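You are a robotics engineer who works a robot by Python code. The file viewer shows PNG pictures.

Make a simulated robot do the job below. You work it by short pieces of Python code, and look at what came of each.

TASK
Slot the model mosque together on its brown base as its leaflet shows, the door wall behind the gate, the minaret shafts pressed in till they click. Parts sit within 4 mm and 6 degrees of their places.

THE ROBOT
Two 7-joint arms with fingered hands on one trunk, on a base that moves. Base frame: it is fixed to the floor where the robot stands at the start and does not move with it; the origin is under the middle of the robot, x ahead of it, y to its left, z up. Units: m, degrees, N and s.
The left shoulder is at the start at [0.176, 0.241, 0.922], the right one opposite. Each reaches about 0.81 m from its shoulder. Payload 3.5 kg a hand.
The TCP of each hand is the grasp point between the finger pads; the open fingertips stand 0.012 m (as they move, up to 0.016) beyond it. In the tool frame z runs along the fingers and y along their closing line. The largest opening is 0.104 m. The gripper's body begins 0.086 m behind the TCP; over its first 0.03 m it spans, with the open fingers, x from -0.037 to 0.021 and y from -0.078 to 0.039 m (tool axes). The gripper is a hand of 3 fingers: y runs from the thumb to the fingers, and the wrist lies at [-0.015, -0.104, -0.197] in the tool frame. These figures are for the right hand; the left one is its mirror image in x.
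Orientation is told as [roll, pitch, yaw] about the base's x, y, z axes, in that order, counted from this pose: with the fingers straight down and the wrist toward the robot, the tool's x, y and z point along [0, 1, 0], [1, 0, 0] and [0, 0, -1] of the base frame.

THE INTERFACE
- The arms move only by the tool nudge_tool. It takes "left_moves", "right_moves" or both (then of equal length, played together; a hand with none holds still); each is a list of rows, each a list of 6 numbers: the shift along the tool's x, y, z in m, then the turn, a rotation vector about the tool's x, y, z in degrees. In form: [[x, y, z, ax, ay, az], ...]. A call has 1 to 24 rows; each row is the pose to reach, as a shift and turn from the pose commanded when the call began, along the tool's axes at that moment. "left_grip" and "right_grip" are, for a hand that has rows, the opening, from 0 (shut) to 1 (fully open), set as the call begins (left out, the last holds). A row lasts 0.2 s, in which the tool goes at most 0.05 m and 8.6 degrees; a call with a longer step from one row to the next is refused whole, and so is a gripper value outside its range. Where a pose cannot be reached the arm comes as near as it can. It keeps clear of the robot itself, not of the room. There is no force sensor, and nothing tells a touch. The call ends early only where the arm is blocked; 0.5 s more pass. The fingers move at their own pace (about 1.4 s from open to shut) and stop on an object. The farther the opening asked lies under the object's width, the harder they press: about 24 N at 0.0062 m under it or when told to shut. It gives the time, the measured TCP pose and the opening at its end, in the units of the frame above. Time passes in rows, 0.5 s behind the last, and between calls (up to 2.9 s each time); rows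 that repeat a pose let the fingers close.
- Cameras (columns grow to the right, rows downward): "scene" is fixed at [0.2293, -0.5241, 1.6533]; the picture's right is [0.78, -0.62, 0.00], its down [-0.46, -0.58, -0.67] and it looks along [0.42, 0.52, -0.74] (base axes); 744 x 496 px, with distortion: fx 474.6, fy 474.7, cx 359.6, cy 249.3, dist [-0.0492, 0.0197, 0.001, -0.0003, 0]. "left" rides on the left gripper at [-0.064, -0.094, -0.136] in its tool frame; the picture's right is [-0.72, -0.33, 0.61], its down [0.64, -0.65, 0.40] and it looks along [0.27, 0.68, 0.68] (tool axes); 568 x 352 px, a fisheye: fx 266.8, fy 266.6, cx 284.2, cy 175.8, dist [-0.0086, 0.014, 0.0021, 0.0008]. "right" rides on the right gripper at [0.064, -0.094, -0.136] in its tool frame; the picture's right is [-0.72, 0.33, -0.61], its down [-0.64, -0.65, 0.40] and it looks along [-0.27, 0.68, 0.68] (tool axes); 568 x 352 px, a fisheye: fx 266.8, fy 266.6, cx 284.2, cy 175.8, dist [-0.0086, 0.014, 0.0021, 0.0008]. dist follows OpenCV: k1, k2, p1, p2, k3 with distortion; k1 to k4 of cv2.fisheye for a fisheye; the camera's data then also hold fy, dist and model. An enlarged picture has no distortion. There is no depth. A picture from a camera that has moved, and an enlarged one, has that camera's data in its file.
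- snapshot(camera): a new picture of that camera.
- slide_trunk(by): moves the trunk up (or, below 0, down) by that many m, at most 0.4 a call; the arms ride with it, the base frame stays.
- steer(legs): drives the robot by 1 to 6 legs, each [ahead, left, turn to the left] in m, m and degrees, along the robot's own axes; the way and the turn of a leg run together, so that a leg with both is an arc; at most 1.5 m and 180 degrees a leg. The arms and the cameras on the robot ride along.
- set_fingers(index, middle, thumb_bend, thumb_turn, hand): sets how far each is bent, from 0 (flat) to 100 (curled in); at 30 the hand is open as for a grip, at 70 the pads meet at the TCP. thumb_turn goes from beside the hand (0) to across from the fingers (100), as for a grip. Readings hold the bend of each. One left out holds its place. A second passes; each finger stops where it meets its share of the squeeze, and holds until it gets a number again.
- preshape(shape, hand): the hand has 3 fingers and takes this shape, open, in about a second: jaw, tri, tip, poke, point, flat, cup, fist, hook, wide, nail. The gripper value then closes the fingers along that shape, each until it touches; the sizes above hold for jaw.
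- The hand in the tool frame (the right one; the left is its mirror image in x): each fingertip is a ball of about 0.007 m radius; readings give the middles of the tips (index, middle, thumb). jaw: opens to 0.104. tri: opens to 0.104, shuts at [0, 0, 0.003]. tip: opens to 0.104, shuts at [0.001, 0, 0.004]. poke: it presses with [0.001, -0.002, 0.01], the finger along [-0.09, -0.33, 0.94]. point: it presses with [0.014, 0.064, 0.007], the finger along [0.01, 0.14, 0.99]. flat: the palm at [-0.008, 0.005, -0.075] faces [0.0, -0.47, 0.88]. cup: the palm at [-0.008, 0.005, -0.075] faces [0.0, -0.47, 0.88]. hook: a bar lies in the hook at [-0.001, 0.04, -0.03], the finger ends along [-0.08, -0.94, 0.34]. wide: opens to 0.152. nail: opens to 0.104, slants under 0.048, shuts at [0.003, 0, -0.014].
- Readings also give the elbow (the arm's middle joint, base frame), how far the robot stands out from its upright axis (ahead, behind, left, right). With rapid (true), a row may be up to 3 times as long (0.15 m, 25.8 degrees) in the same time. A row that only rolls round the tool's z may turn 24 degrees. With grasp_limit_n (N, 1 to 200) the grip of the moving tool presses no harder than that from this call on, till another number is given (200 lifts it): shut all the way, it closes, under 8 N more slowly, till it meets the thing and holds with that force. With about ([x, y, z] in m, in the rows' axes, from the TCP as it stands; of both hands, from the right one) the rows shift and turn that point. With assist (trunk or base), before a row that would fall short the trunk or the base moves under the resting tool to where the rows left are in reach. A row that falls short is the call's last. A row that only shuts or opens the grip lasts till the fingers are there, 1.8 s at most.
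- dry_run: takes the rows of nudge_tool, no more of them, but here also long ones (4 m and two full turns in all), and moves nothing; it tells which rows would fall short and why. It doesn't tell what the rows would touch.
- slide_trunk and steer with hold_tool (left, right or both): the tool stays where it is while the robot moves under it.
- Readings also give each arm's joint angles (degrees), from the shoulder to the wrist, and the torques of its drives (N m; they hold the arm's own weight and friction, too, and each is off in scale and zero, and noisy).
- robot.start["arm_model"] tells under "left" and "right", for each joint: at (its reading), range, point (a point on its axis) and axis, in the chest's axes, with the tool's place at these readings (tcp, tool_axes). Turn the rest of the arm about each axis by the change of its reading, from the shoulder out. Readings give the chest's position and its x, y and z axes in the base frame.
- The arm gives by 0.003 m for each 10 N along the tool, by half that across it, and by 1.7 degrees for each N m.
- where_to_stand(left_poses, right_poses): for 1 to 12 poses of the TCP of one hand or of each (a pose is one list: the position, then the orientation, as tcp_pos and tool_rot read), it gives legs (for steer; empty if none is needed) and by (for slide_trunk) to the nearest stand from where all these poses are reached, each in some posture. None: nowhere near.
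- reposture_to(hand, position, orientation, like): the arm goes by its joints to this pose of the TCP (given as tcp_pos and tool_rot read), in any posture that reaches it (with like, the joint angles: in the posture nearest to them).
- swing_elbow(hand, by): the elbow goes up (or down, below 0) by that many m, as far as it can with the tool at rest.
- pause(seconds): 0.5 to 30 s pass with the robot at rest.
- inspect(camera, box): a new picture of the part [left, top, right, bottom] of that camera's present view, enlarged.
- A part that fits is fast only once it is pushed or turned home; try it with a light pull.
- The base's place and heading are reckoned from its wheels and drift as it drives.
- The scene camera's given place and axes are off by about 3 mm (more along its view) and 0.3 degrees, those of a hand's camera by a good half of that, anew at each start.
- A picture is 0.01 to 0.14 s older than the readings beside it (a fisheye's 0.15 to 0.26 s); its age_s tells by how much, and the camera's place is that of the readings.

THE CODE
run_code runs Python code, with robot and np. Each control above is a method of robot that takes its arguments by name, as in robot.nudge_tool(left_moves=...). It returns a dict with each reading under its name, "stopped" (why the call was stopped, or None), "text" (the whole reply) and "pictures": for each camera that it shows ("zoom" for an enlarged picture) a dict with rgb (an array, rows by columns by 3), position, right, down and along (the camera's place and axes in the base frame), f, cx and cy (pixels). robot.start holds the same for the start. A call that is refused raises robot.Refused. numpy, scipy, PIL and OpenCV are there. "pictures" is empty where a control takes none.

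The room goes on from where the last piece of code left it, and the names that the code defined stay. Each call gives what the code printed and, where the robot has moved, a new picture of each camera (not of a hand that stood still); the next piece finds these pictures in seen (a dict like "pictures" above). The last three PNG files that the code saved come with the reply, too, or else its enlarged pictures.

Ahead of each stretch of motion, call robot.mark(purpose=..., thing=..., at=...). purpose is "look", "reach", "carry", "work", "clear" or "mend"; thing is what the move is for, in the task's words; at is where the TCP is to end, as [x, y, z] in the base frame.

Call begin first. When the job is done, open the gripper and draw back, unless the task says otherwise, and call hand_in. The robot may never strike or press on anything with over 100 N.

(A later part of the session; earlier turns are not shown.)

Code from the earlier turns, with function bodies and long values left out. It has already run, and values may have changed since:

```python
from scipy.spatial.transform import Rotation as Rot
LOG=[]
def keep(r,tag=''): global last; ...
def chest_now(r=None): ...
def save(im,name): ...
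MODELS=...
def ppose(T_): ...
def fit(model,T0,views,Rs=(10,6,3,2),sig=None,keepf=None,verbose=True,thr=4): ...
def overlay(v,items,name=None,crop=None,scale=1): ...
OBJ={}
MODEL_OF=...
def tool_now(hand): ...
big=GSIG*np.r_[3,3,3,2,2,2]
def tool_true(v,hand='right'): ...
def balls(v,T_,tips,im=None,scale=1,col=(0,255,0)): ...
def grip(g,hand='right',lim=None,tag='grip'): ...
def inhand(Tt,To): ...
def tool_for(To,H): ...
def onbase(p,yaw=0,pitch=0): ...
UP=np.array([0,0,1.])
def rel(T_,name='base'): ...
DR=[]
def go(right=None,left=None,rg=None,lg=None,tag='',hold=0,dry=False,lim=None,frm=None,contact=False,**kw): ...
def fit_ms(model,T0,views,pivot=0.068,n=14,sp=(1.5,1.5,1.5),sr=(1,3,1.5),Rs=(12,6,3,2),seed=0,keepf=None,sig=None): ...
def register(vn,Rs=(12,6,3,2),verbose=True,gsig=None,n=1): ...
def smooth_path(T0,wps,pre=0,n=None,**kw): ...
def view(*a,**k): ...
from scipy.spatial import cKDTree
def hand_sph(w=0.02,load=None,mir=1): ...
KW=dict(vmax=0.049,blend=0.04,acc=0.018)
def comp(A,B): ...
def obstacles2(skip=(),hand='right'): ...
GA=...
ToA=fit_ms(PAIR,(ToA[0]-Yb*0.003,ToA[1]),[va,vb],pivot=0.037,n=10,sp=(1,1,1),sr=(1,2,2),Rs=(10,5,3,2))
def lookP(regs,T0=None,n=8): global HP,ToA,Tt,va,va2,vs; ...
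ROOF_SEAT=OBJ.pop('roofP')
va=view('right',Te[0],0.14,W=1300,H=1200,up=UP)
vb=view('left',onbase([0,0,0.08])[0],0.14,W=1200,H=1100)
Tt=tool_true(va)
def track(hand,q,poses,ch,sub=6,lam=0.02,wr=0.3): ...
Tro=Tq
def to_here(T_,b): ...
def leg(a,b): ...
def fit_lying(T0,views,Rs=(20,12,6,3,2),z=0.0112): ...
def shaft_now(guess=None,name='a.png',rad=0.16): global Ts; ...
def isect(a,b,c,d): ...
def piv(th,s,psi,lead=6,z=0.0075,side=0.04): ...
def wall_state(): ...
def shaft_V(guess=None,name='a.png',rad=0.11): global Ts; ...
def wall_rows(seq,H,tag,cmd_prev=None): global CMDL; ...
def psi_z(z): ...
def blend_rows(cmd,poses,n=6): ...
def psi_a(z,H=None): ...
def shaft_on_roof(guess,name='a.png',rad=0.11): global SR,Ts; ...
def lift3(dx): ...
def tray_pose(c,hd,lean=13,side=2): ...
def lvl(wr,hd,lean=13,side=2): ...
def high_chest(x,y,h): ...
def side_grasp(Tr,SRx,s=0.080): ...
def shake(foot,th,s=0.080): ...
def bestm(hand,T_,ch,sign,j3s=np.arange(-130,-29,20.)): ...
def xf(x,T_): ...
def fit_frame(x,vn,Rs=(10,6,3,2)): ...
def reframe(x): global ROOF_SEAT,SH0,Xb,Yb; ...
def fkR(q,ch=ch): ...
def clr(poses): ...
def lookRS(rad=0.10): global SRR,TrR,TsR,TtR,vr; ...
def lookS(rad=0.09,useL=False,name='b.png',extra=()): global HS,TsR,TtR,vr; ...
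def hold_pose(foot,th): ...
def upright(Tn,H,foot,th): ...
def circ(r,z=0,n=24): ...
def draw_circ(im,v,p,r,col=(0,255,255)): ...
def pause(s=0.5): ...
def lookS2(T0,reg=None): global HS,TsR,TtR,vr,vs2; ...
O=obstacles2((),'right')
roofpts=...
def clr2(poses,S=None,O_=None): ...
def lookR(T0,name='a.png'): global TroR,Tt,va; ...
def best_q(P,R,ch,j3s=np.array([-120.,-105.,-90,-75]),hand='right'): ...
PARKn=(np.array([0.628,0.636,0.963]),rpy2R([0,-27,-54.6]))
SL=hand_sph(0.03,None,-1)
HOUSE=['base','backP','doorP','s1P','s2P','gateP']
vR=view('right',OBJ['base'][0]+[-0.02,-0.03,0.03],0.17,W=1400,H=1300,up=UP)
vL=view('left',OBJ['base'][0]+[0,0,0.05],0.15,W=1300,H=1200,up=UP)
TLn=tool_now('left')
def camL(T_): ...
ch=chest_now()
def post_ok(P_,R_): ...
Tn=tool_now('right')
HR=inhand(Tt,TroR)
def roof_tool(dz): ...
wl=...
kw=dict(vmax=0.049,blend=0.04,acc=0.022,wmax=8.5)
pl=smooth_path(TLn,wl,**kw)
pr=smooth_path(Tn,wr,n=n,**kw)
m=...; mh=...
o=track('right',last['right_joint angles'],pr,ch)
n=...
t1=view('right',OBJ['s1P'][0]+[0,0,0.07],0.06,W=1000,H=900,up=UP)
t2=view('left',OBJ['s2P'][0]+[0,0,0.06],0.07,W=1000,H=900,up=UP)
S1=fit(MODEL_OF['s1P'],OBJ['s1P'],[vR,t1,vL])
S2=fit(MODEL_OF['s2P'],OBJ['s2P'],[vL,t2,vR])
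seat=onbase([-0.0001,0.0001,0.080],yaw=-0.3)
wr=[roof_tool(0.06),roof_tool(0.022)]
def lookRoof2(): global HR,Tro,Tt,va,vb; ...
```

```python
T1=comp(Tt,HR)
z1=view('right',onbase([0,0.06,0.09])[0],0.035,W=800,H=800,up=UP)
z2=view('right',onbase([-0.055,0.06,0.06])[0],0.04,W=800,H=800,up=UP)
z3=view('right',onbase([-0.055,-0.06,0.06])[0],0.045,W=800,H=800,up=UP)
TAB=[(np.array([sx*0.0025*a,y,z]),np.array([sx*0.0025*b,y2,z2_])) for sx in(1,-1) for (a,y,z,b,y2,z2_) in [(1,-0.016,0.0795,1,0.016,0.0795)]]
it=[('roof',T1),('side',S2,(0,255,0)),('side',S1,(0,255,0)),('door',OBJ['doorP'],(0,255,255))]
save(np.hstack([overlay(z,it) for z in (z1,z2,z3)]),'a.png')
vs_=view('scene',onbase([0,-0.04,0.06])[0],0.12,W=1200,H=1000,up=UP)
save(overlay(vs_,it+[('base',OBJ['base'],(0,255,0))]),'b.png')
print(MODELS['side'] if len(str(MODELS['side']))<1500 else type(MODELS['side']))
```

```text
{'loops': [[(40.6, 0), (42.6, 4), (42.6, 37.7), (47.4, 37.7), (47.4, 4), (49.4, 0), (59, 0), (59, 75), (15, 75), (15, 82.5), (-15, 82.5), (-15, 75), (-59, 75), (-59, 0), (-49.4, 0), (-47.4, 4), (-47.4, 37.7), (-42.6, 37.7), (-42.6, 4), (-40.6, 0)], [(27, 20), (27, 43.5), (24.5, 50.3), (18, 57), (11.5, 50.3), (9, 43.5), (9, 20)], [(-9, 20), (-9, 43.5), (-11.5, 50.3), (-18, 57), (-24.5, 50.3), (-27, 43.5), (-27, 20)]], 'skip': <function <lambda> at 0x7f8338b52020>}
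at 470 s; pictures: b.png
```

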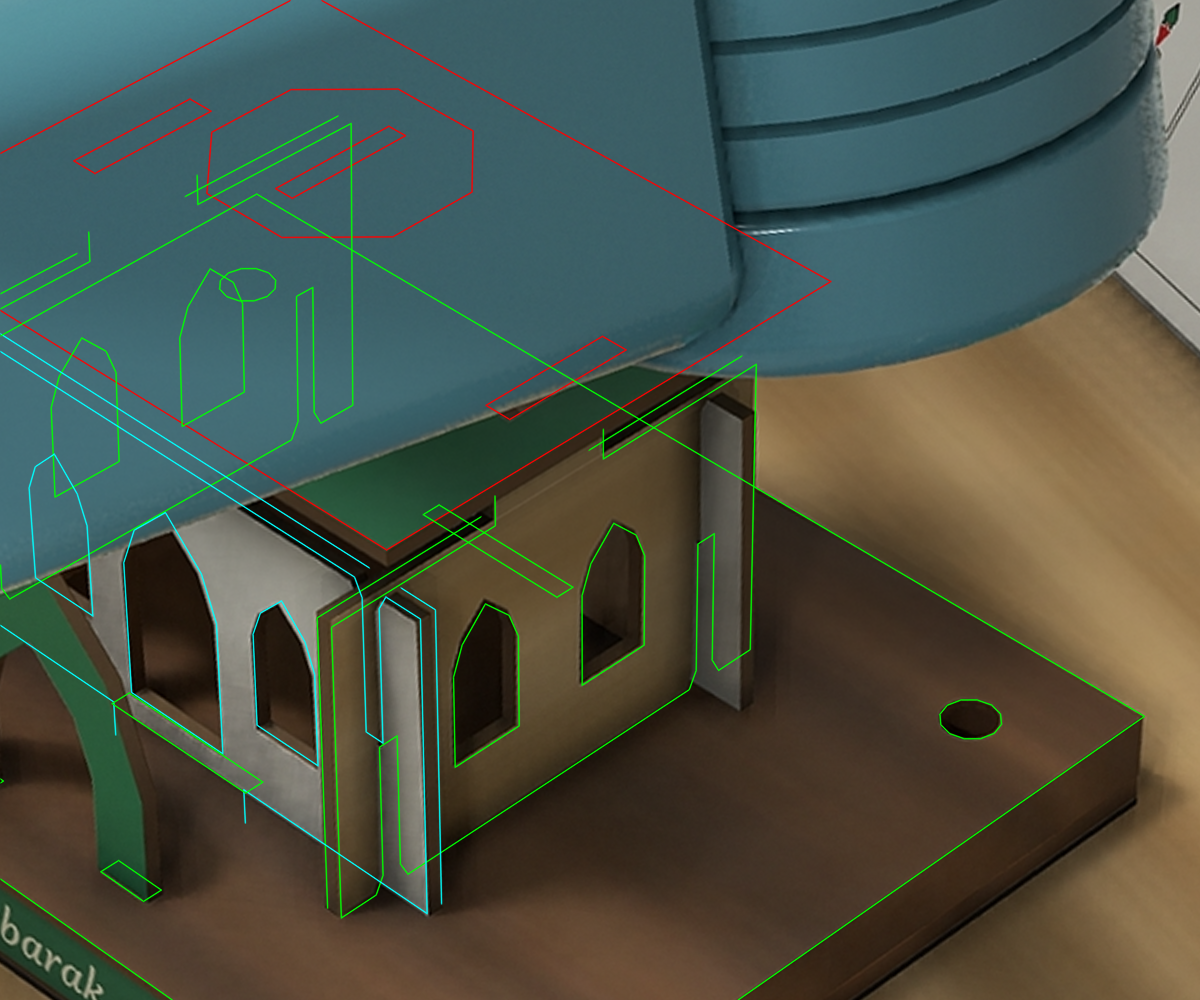

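```python
def move_obj(Tcur,Tgoal,tag='',gain=1.0,**kw):
    """move the right hand so that the held thing goes from Tcur to Tgoal"""
    Tn=tool_now('right');dR=Tgoal[1]@Tcur[1].T;P=Tgoal[0]+dR@(Tt[0]-Tcur[0])+(Tn[0]-Tt[0]);Tg=(P,dR@Tn[1])
    return go(right=[Tg],frm=Tn,tag=tag,**(dict(vmax=0.008,acc=0.004)|kw))
move_obj(T1,onbase([0,0,0.091],yaw=-0.2),tag='roof align');pause()
lookRoof2()
```

```text
right t 470.7 rows 3 at [661.5 377.3 949.6] [-0.56 -1.08 18.17] err [-0.8 -1.  -0.2] [-0.05 -0.02 -0.38] w 0.0466 q [99.0, 15.7, -104.2, 105.1, 48.8, -74.1, 91.1] tq [13.75, -0.08, 5.85, 0.14, -0.72, -0.02, 0.17]
scores [460, 460, 460] [657.91 373.32 934.38] [-0.07 -0.   16.3 ]
reg ('right', 471.2) [-0.44 -3.71  0.39] [ 0.006 -0.068 -0.086] 391
reg ('left', 471.2) [ 2.58 -0.77  0.91] [-0.15   0.217 -0.304] 741
scores [460, 460, 460] [657.59 369.46 934.91] [-0.08 -0.07 16.21]
right: roof rel [-0.87 -0.94 90.78] [-0.08 -0.08 -0.48]
scores [353, 353, 353, 352] [657.62 371.06 935.33] [-0.26  0.1  16.07]
left: roof rel [-0.38  0.58 91.21] [-0.25  0.09 -0.62]
roof [657.64 369.48 934.85] [-0.24 -0.16 16.19] [(497, 463, 0.19), (410, 241, 0.74)]
both: roof rel [-0.82 -0.93 90.73] [-0.23 -0.17 -0.51]
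at 471 s; pictures: scene, right, a.png, b.png
```

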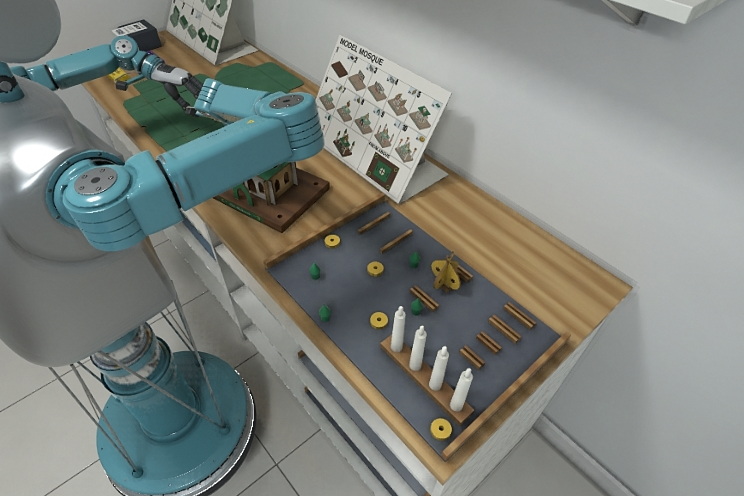

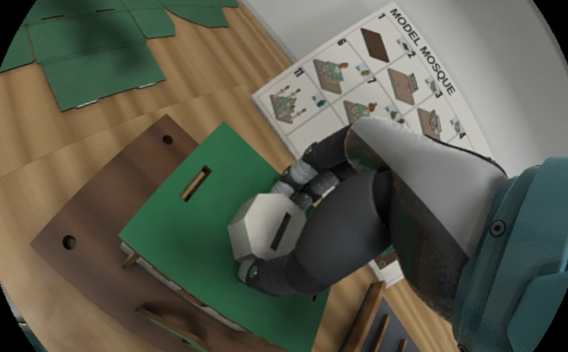

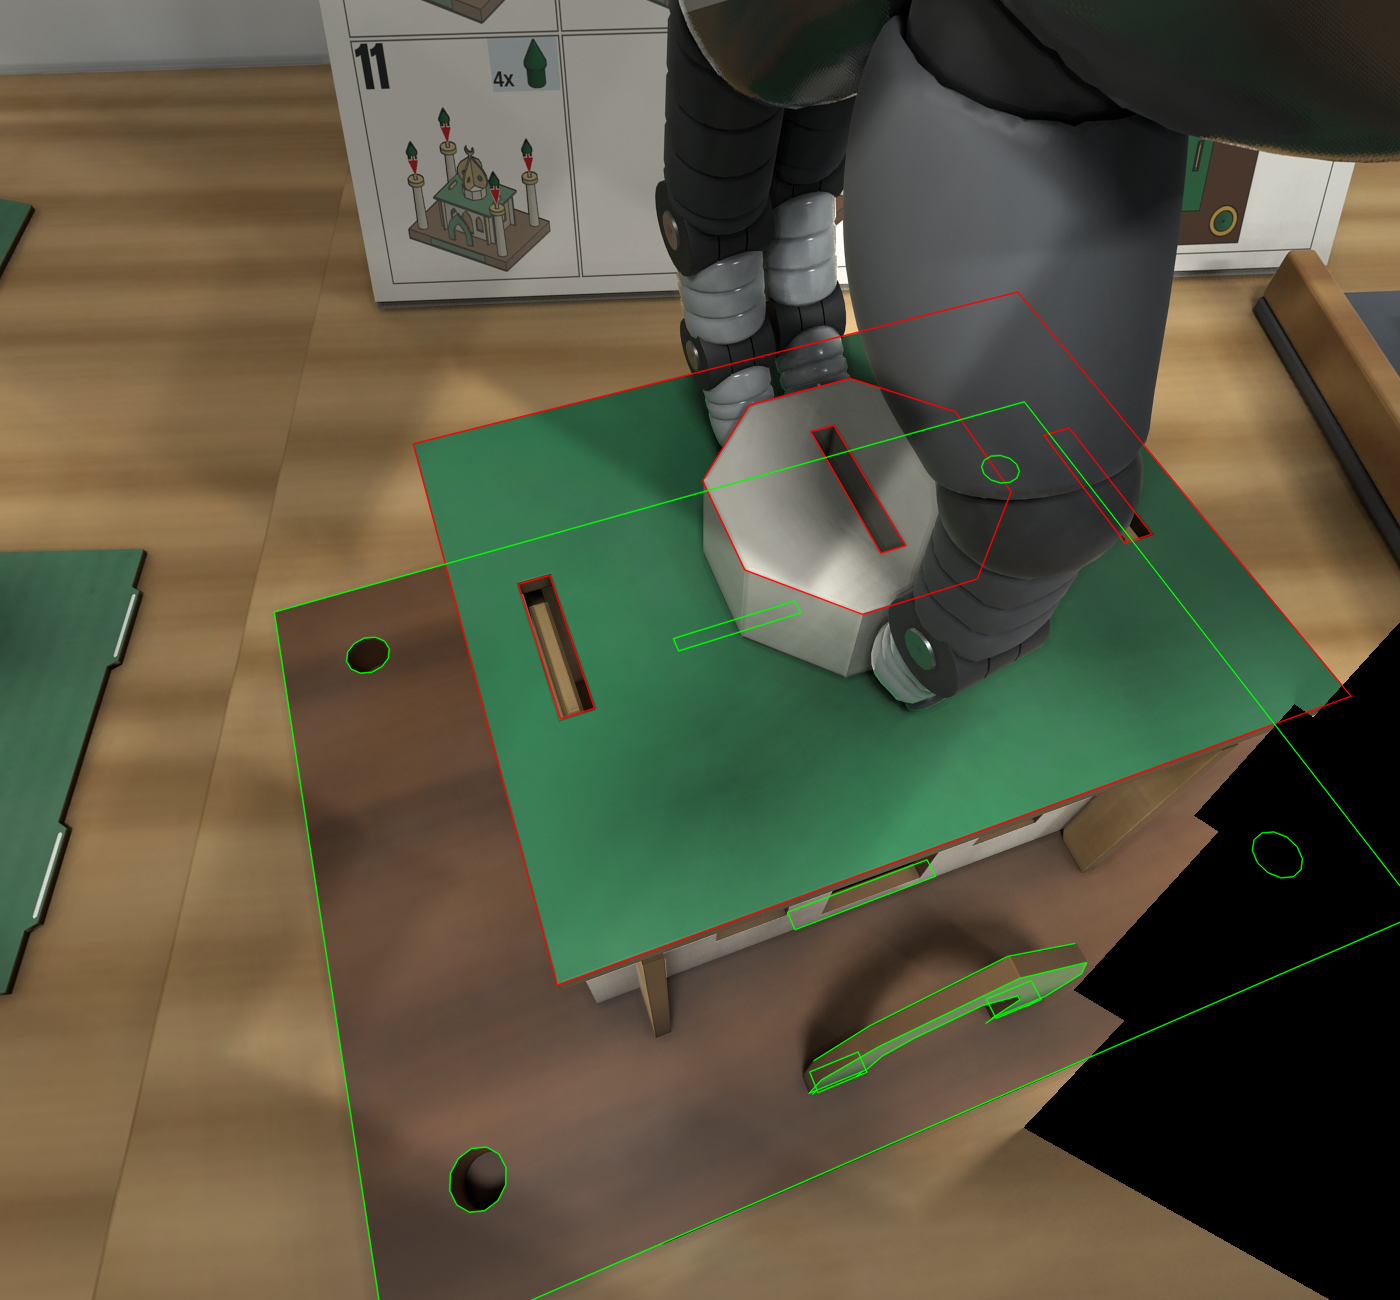

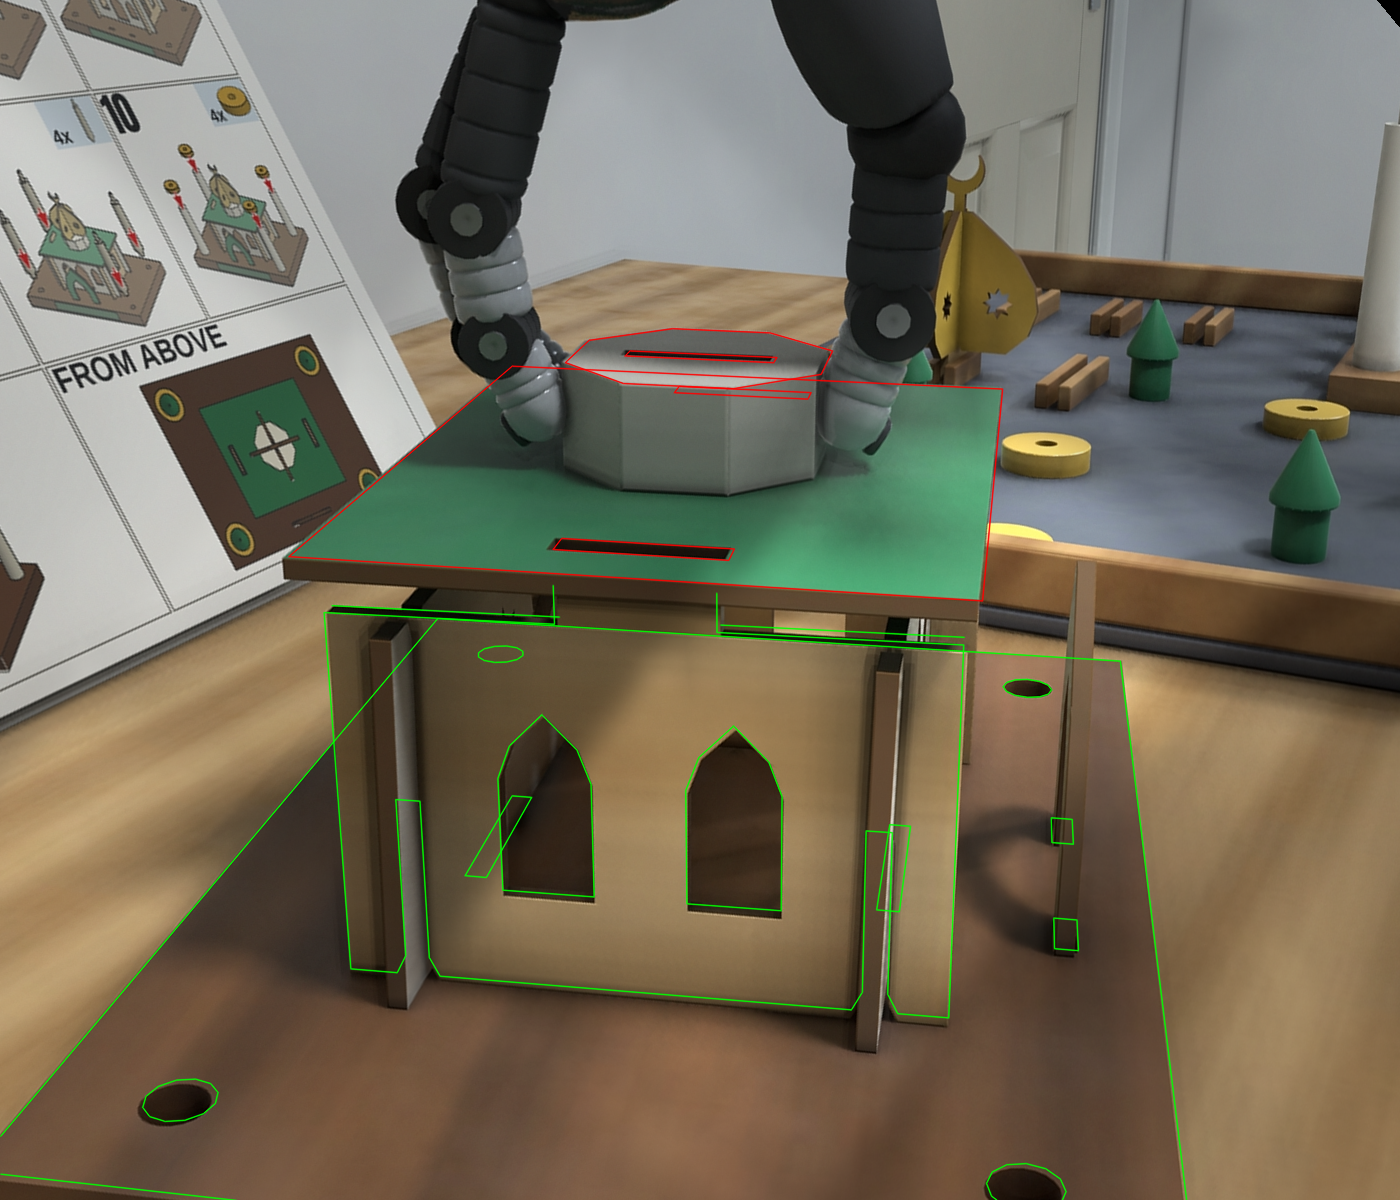

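```python
T1=comp(Tt,HR)
move_obj(T1,onbase([-0.0001,-0.0003,0.0803],yaw=-0.3),tag='roof seat',vmax=0.004,acc=0.003)
lookRoof2()
```

```text
right t 472.2 rows 3 at [662.4 377.4 940.7] [-0.51 -1.   18.2 ] err [ 0.5 -0.7  1.6] [-0.04 -0.02 -0.15] w 0.0466 q [97.7, 15.4, -104.8, 104.3, 47.5, -73.5, 91.3] tq [13.75, -0.26, 5.89, 0.09, -0.72, 0.1, 0.14]
scores [439, 439, 439] [658.94 373.46 925.51] [ 0.02  0.06 16.34]
reg ('right', 472.2) [-0.28 -3.67 -0.25] [ 0.034 -0.081 -0.108] 397
reg ('left', 472.2) [ 2.07 -2.56  2.42] [ 0.074  0.252 -0.188] 811
scores [438, 438, 438] [658.81 369.65 925.38] [ 0.03 -0.03 16.23]
right: roof rel [ 0.35 -1.1  81.25] [ 0.04 -0.04 -0.46]
scores [335, 334, 334, 334] [658.93 370.23 926.05] [ 0.03  0.13 16.16]
left: roof rel [ 0.63 -0.58 81.92] [ 0.04  0.12 -0.54]
roof [658.71 369.64 925.62] [ 0.21  0.08 16.27] [(464, 430, 0.24), (355, 229, 0.54)]
both: roof rel [ 0.26 -1.09 81.49] [ 0.21  0.08 -0.42]
at 472 s; pictures: scene, right, a.png, b.png
```

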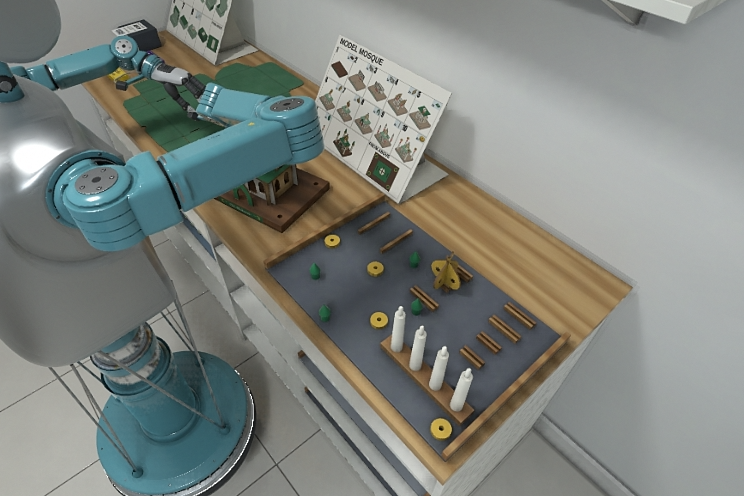

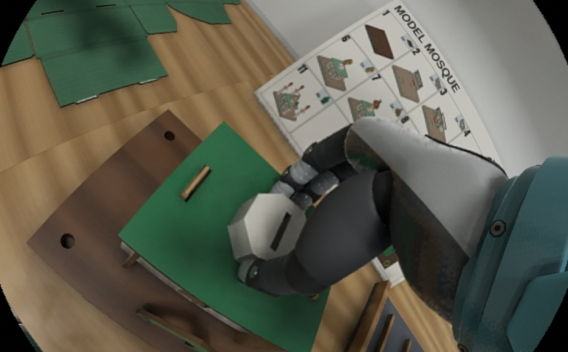

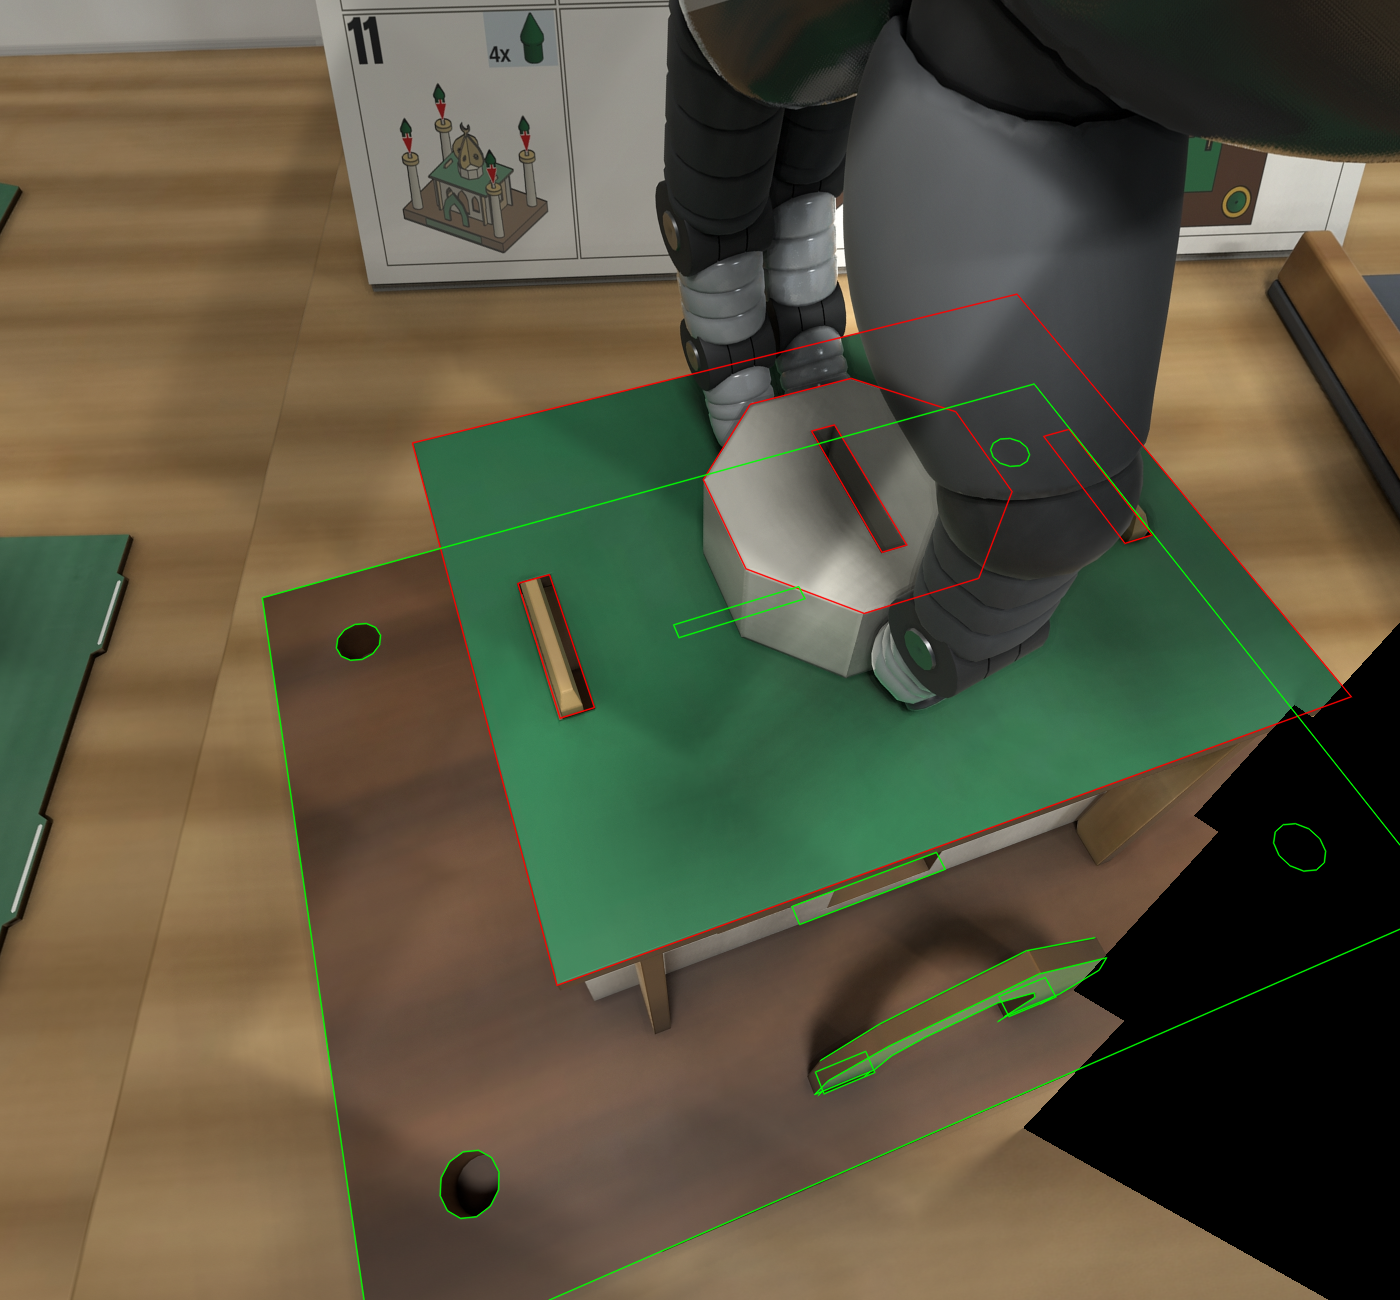

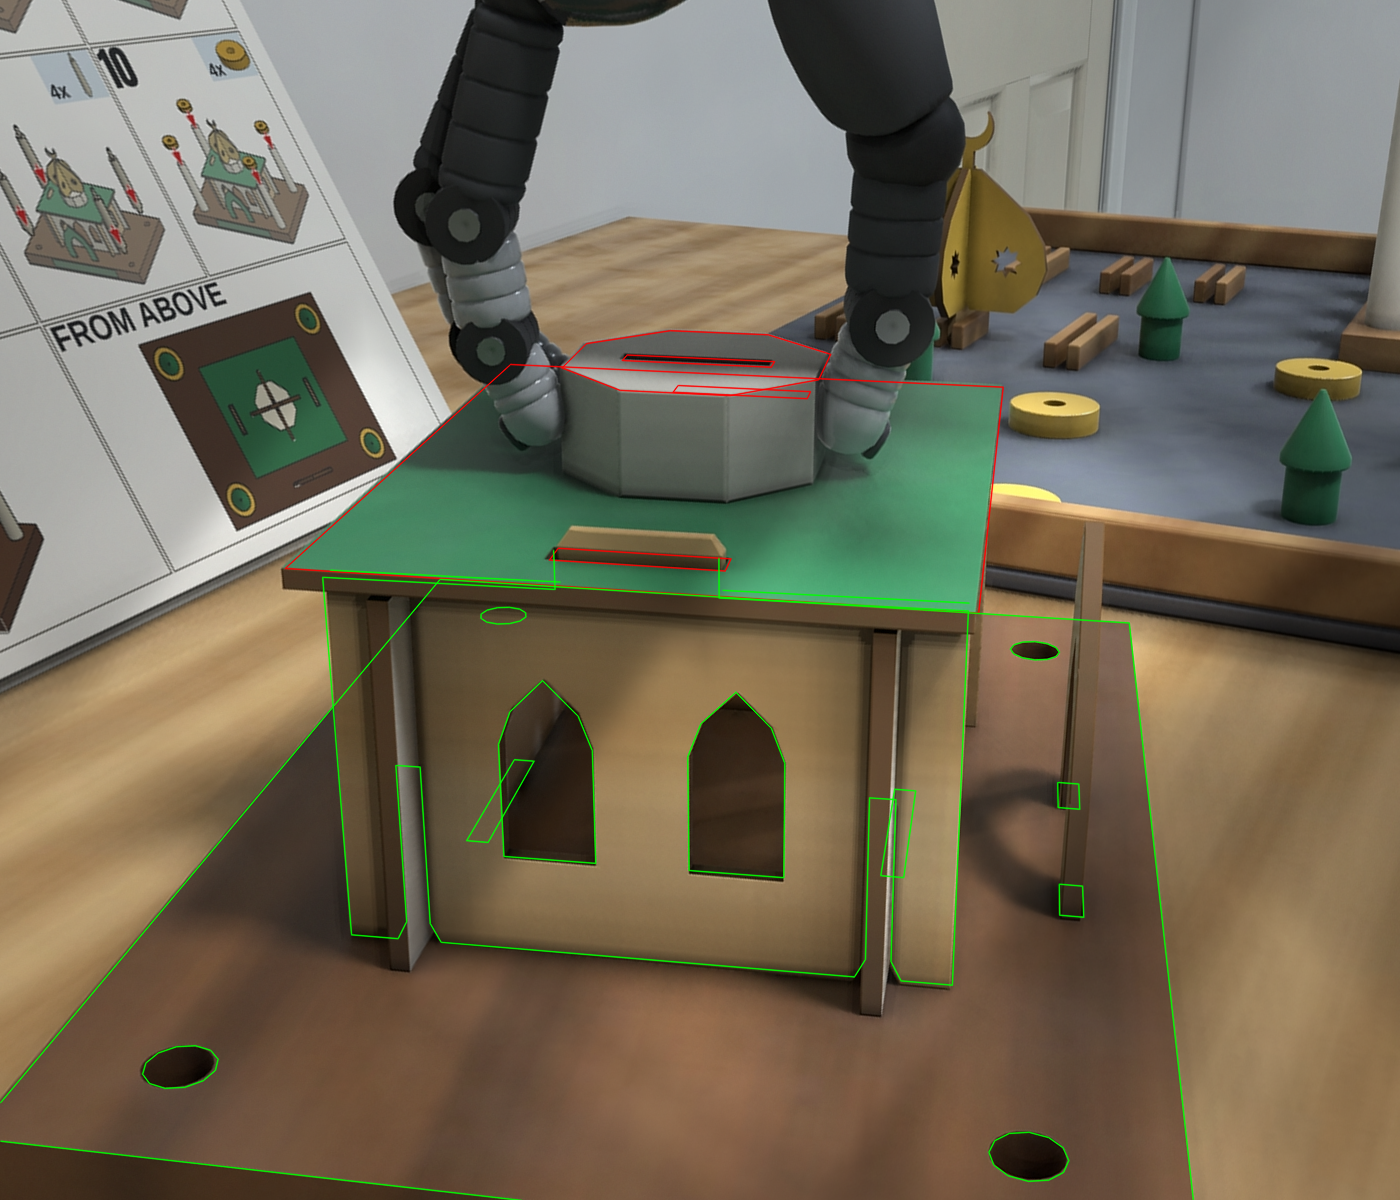

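```python
grip(0.66)
T0=Tro
va=view('right',T0[0]+T0[1][:,1]*0.03+[0,0,-0.02],0.15,W=1400,H=1300,up=UP);register([(va,['base','gateP'])],gsig=big);Tt=tool_true(va)
T1=fit_ms('roof',T0,[va],pivot=0.012,n=4,sp=(1,1,1),sr=(.5,.5,.5));print('roof rel',*ppose(rel(T1)))
OBJ['roofP']=T1
save(balls(va,Tt,np.array(last['right_fingertips']),overlay(va,[('roof',T1)])),'a.png')
for tag,r_ in LOG:
    if 222<r_.get('clock',0)<241: print(r_['clock'],tag,r_['right_shape'],r_['right_fingertips'])
```

```text
t 473.4 w 0.0696 [43.0, 43.0, 44.0, 99.0] [[0.0068, 0.0417, 0.005], [-0.0111, 0.0416, 0.0037], [0.0004, -0.0431, 0.0037]] [0.6611, 0.3772, 0.9407] [-0.6, -1.0, 18.2]
reg ('right', 473.4) [-0.14 -3.43 -1.1 ] [ 0.024 -0.098 -0.122] 414
scores [451, 451, 451, 451] [658.71 369.53 923.94] [ 0.03  0.01 16.63]
roof rel [ 0.22 -1.19 79.81] [ 0.04 -0.   -0.06]
222.8 to dome pair jaw [[0.0068, 0.0178, 0.004], [-0.0111, 0.0177, 0.0046], [0.0, -0.0192, 0.0028]]
223.3 pause jaw [[0.0068, 0.0178, 0.004], [-0.0111, 0.0177, 0.0046], [0.0, -0.0192, 0.0028]]
224.7 down dome jaw [[0.0068, 0.0178, 0.004], [-0.0111, 0.0177, 0.0046], [0.0, -0.0192, 0.0028]]
226.4 grip pair jaw [[0.0065, 0.006, 0.0039], [-0.0103, 0.0058, 0.0029], [-0.0001, -0.0072, 0.0022]]
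226.9 pause jaw [[0.0054, 0.0064, 0.0038], [-0.0119, 0.0064, 0.0028], [-0.0001, -0.0077, 0.0036]]
228.4 lift pair jaw [[0.0054, 0.0064, 0.0038], [-0.0119, 0.0063, 0.0045], [-0.0001, -0.0077, 0.0036]]
228.9 pause jaw [[0.0054, 0.0064, 0.0038], [-0.0119, 0.0063, 0.0045], [-0.0001, -0.0077, 0.0036]]
233.8 carry pair jaw [[0.0054, 0.0064, 0.0038], [-0.0119, 0.0063, 0.0045], [-0.0001, -0.0077, 0.0036]]
234.3 pause jaw [[0.0054, 0.0064, 0.0038], [-0.0119, 0.0063, 0.0045], [-0.0001, -0.0077, 0.0036]]
235.3 align pair jaw [[0.0054, 0.0064, 0.0038], [-0.0119, 0.0063, 0.0045], [-0.0001, -0.0077, 0.0036]]
235.8 pause jaw [[0.0065, 0.0057, 0.0039], [-0.0112, 0.0056, 0.0044], [-0.0001, -0.0077, 0.0036]]
237.1 enter pair jaw [[0.0065, 0.0057, 0.0039], [-0.0115, 0.0063, 0.0022], [-0.0001, -0.0077, 0.0036]]
237.6 pause jaw [[0.0065, 0.0057, 0.0039], [-0.0115, 0.0063, 0.0022], [-0.0001, -0.0077, 0.0036]]
238.5 seat pair jaw [[0.0065, 0.0057, 0.0039], [-0.0115, 0.0063, 0.0022], [-0.0001, -0.0077, 0.0036]]
239.9 release pair jaw [[0.0066, 0.019, 0.0035], [-0.0115, 0.0196, 0.004], [-0.0002, -0.0197, 0.0038]]
240.4 pause jaw [[0.0066, 0.019, 0.0035], [-0.0115, 0.0196, 0.004], [-0.0002, -0.0197, 0.0038]]
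at 473 s; pictures: scene, right, a.png
```

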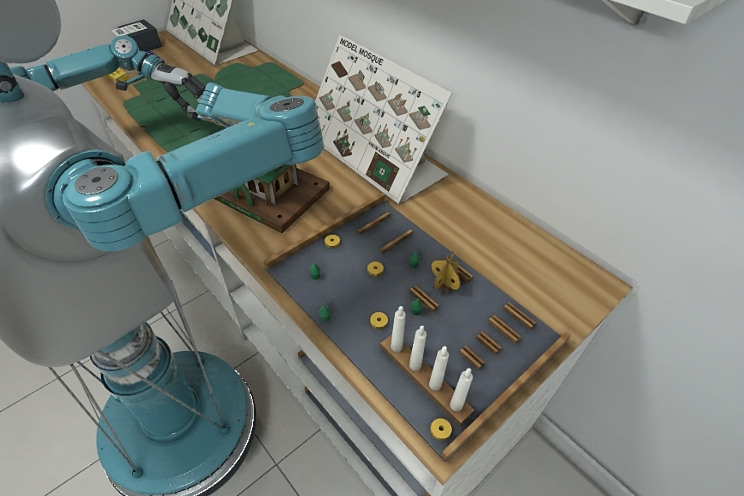

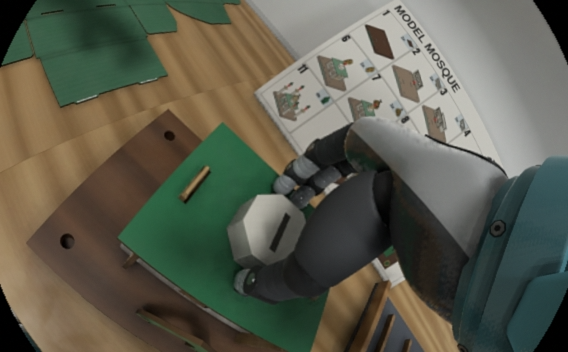

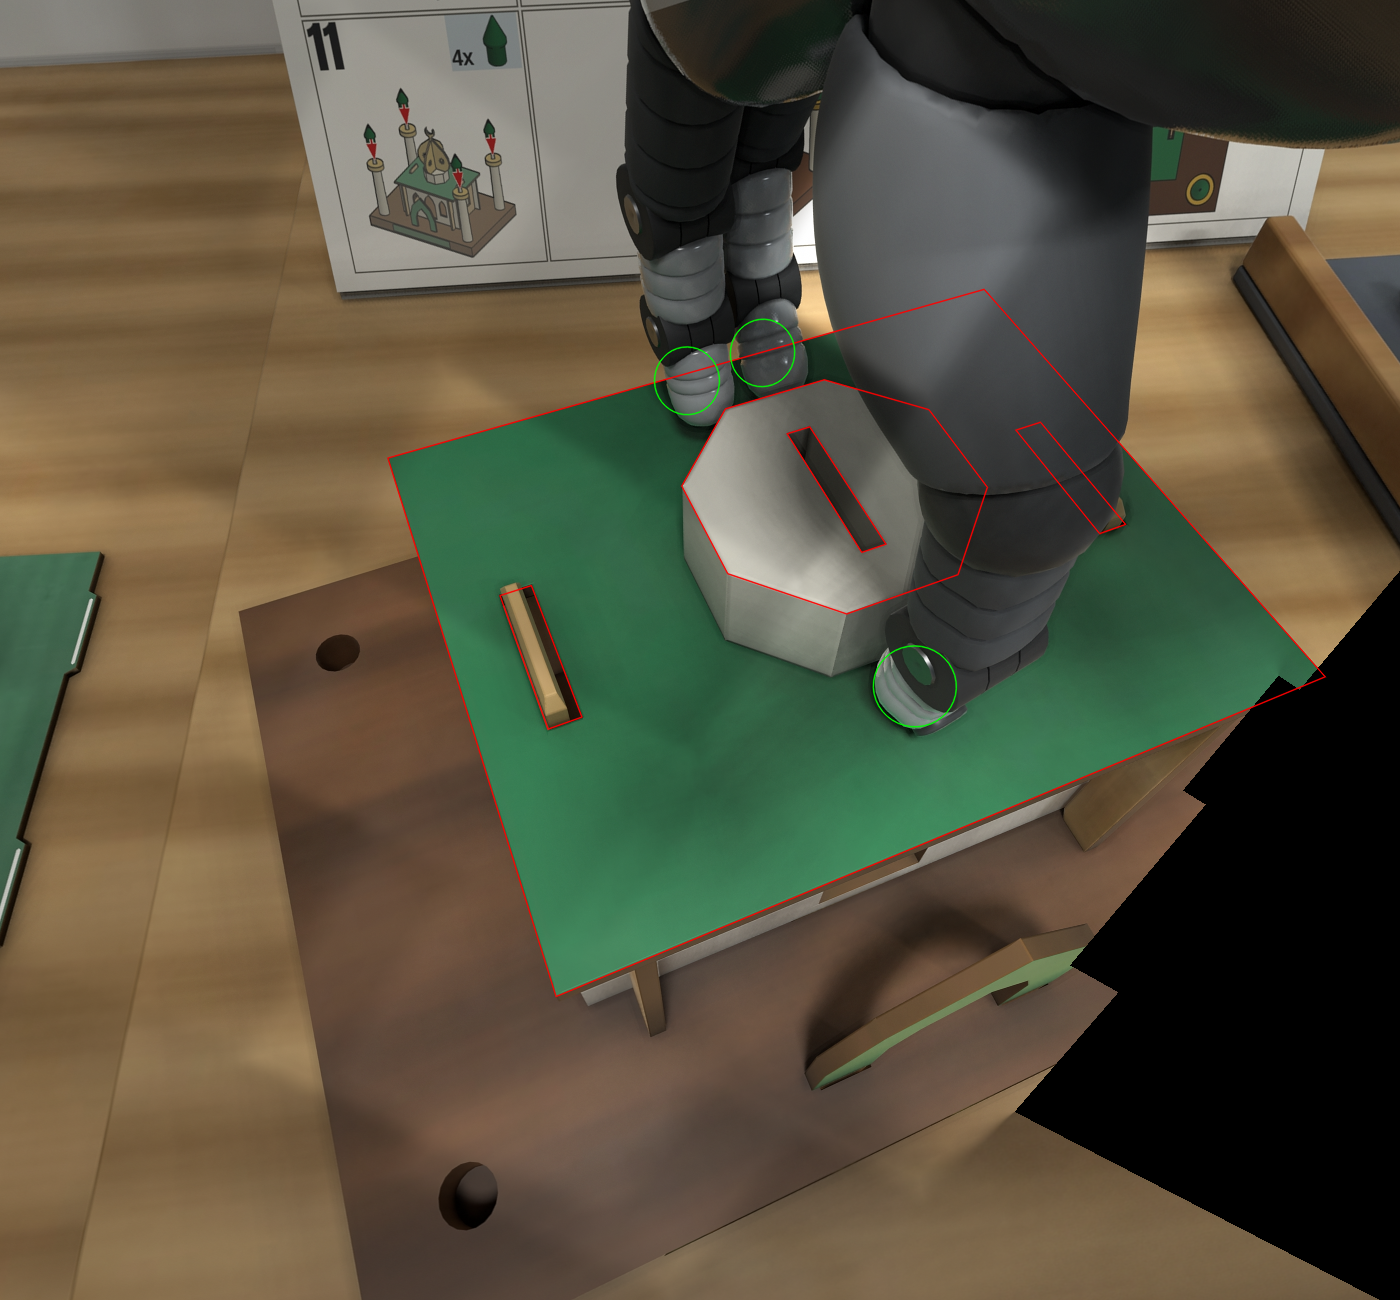

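```python
ROOF_SEAT=T1
Tn=tool_now('right');Gp=comp(OBJ['pairT'],GA);pre=(Gp[0]-Gp[1][:,2]*0.045,Gp[1])
wr=[(Tn[0]+[0,0,0.055],Tn[1]),(np.array([0.74,0.06,1.0]),Rot.from_rotvec(0.7*Rot.from_matrix(pre[1]@Tn[1].T).as_rotvec()).as_matrix()@Tn[1]),pre]
p=smooth_path(Tn,wr,**KW);O=obstacles2((),'right');O.pop('dome',None);O['roof']=cKDTree(T1[0]+roofpts@T1[1].T)
print(len(p),clr2(smooth_path(Tn,wr,n=60,**KW),hand_sph(0.07)),np.round(track('right',last['right_joint angles'],p,chest_now())[-1][0]))
robot.mark(purpose='mend',thing='dome plates',at=[float(x) for x in Gp[0]])
DR.clear();go(right=wr,tag='to dome pair',**KW);pause()
lookP(['holdhA','holdhB','cp0'],T0=OBJ['pairT'])
```

```text
15 {'house': (7, 0), 'gate': (39, 0), 'cp0': (64, 52), 'cp1': (74, 59), 'roof': (1, 2)} [ 104.   74. -118.  100.   40.  -51.   52.]
right t 476.8 rows 15 at [ 776.7 -117.9  923.6] [-19.46  -3.66   2.9 ] err [ 1.9 -0.8 -2.9] [0.42 0.07 0.01] w 0.0697 q [104.1, 73.9, -117.6, 99.4, 40.8, -50.4, 51.4] tq [9.26, -0.98, 5.77, 0.22, -0.55, 0.16, 0.2]
reg ('right', 477.3) [-0.59 -3.74  0.94] [ 0.004  0.169 -0.049] 374
scores [443, 443, 443, 425, 394, 333] [ 777.95 -157.7   844.09] [0.06 0.09 1.5 ]
domeA [ 777.96 -157.71  844.09] [0.05 0.09 1.49] [(216, 148, 0.59), (319, 295, 0.28)]
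A rel holder [ 0.45 -1.15 15.79] [0.05 0.09 1.56]
tab ends [array([  0.78, -14.13,  -0.22]), array([ 0.07, 11.86, -0.2 ])]
at 477 s; pictures: scene, right, a.png, b.png
```

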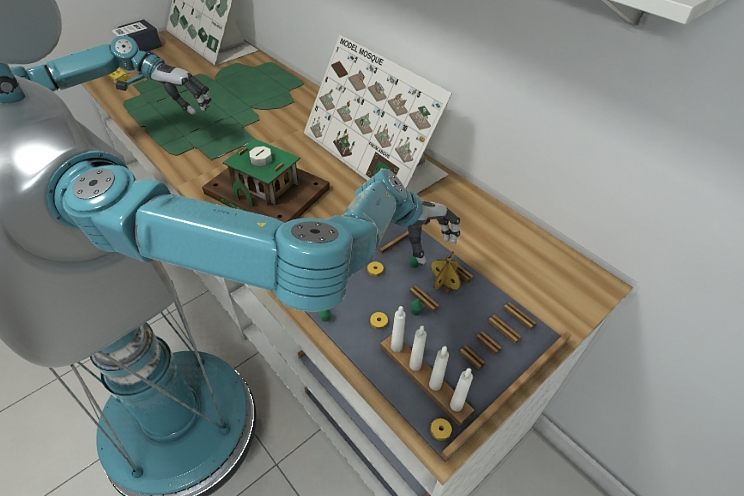

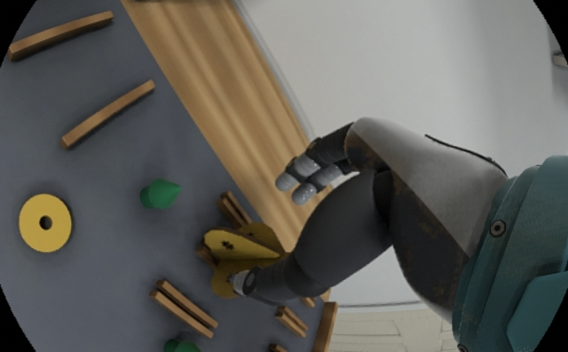

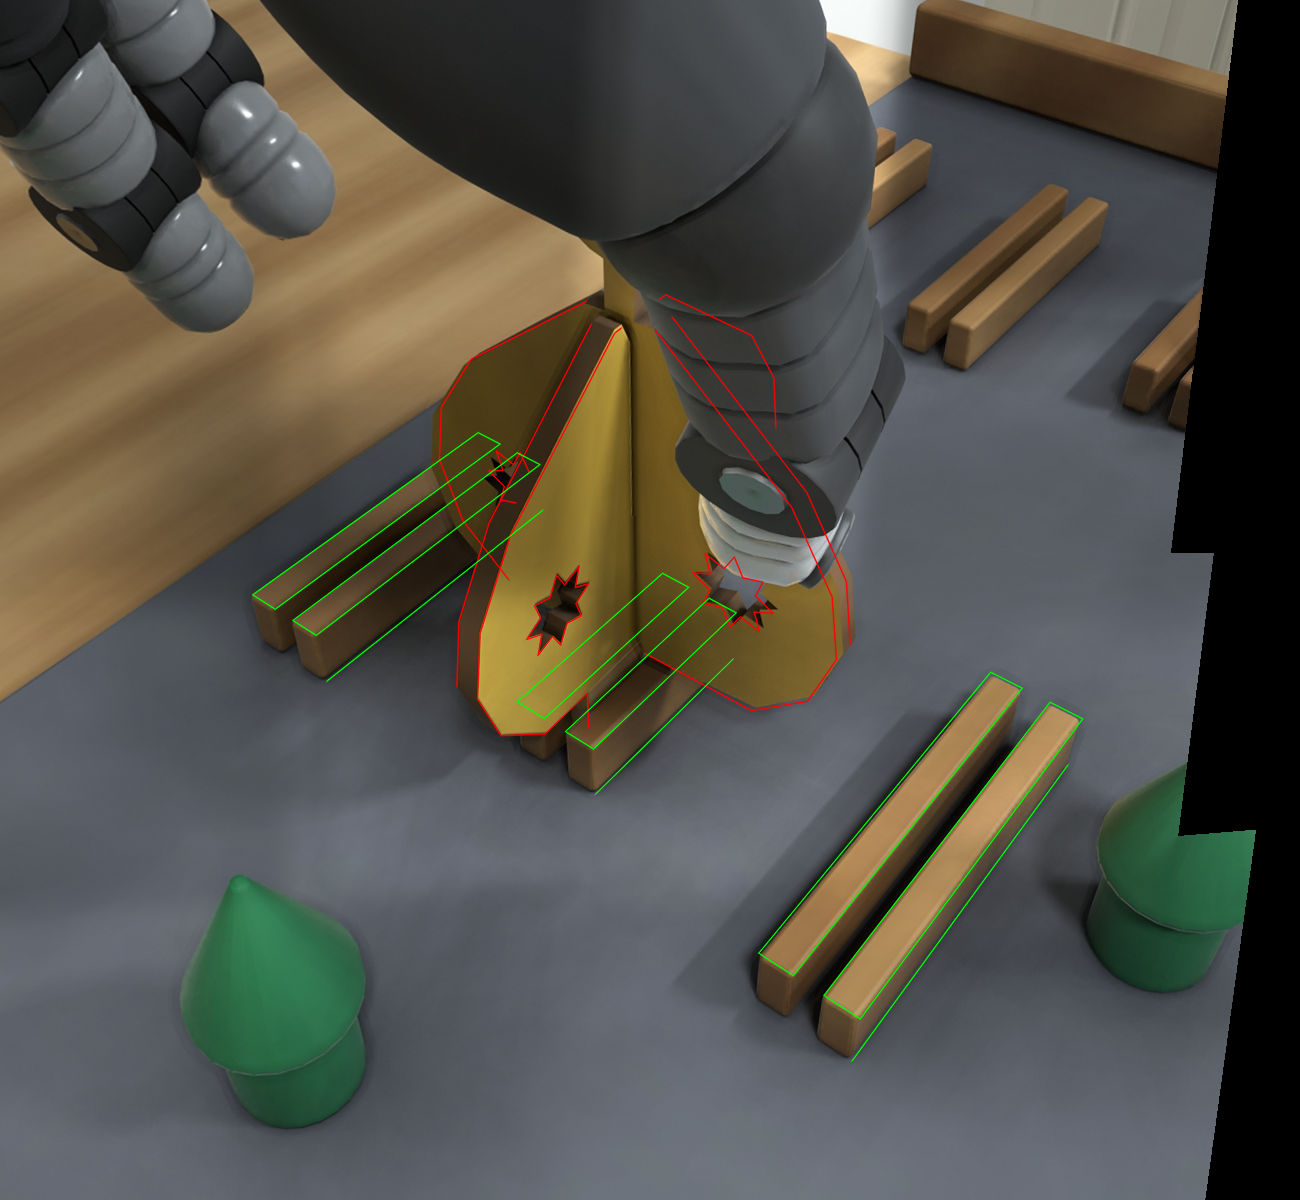

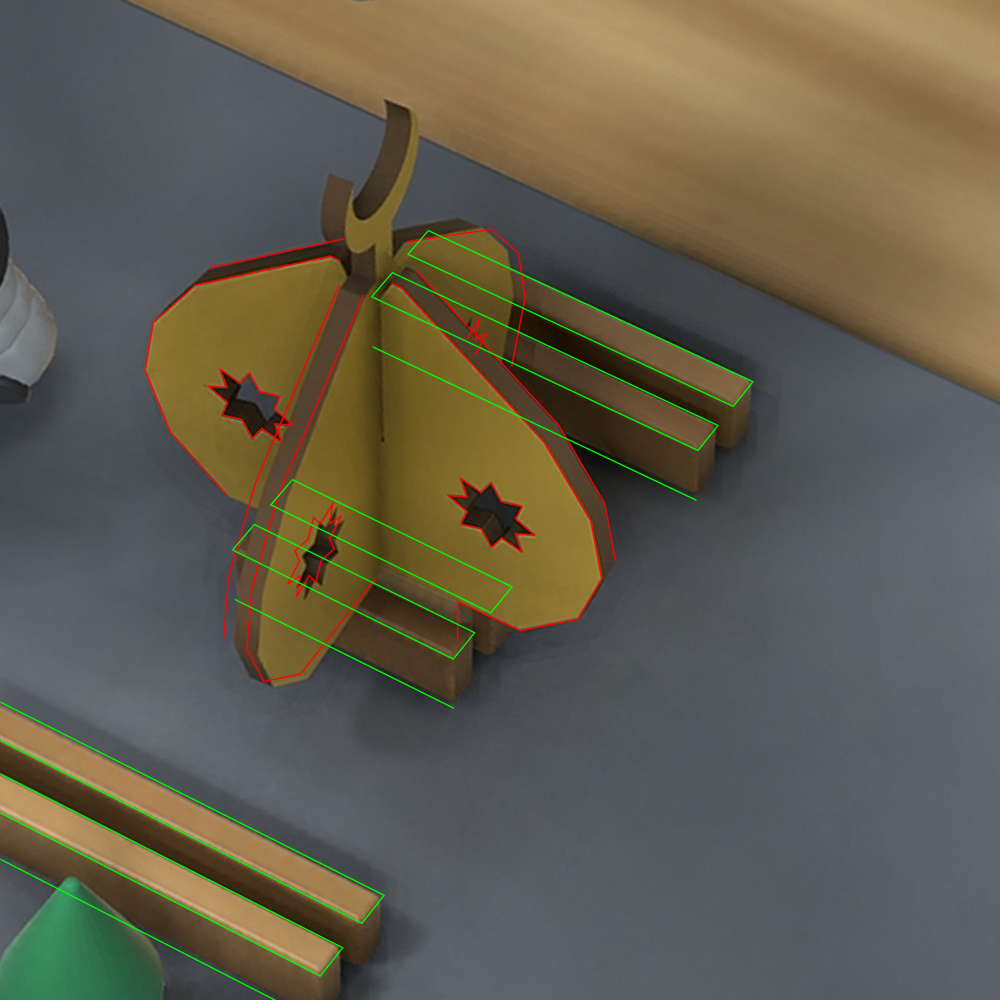

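```python
x=np.array([0.0004,0.0036,0.0]);reframe(x);ToA=xf(x,ToA);S1=xf(x,S1);S2=xf(x,S2);OBJ['pairT']=ToA
Tt0=(Tt[0]+[0.0004,0.0036,0],Tt[1]);Tt=Tt0
Gp=comp(ToA,GA);print('grasp in tool',*ppose(inhand(Tt,Gp)))
Tn=tool_now('right');dR=Gp[1]@Tt[1].T;Tg=(Gp[0]+(Tn[0]-Tt[0]),dR@Tn[1])
go(right=[(Tg[0]-Tg[1][:,2]*0.025,Tg[1]),Tg],frm=Tn,rg=0.22,tag='down dome',vmax=0.012,acc=0.004,blend=0.01)
lookP(['holdhA','holdhB','cp0'],T0=ToA,n=3)
print('grasp in tool',*ppose(inhand(Tt,comp(ToA,GA))),last['right_fingertips'])
```

```text
grasp in tool [ 3.13 -0.36 41.83] [-0.14 -0.52  0.04]
right t 478.9 rows 6 at [ 779.2 -128.2  883.3] [-20.19  -3.67   3.04] err [-0.1  0.1 -0. ] [-0.19  0.17  0.12] w 0.0224 q [98.4, 71.2, -119.8, 94.5, 34.9, -44.9, 57.7] tq [10.0, -0.54, 5.45, -0.2, -0.36, 0.14, 0.14]
reg ('right', 478.9) [-1.24  0.97  1.87] [ 0.036 -0.011 -0.149] 328
scores [404, 403, 250] [ 778.13 -154.    844.55] [ 0.49 -0.02  1.53]
domeA [ 778.17 -154.24  844.47] [ 0.04 -0.    1.38] [(155, 130, 0.42), (298, 272, 0.34)]
A rel holder [ 0.26 -1.28 16.17] [ 0.04 -0.    1.46]
tab ends [array([  0.59, -14.26,   0.16]), array([-0.07, 11.73,  0.18])]
grasp in tool [-0.91  0.7   1.23] [-0.03  0.14  0.16] [[0.0057, 0.0178, 0.0036], [-0.0112, 0.0193, 0.0037], [0.0003, -0.0207, 0.0028]]
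at 479 s; pictures: scene, right, a.png, b.png
```

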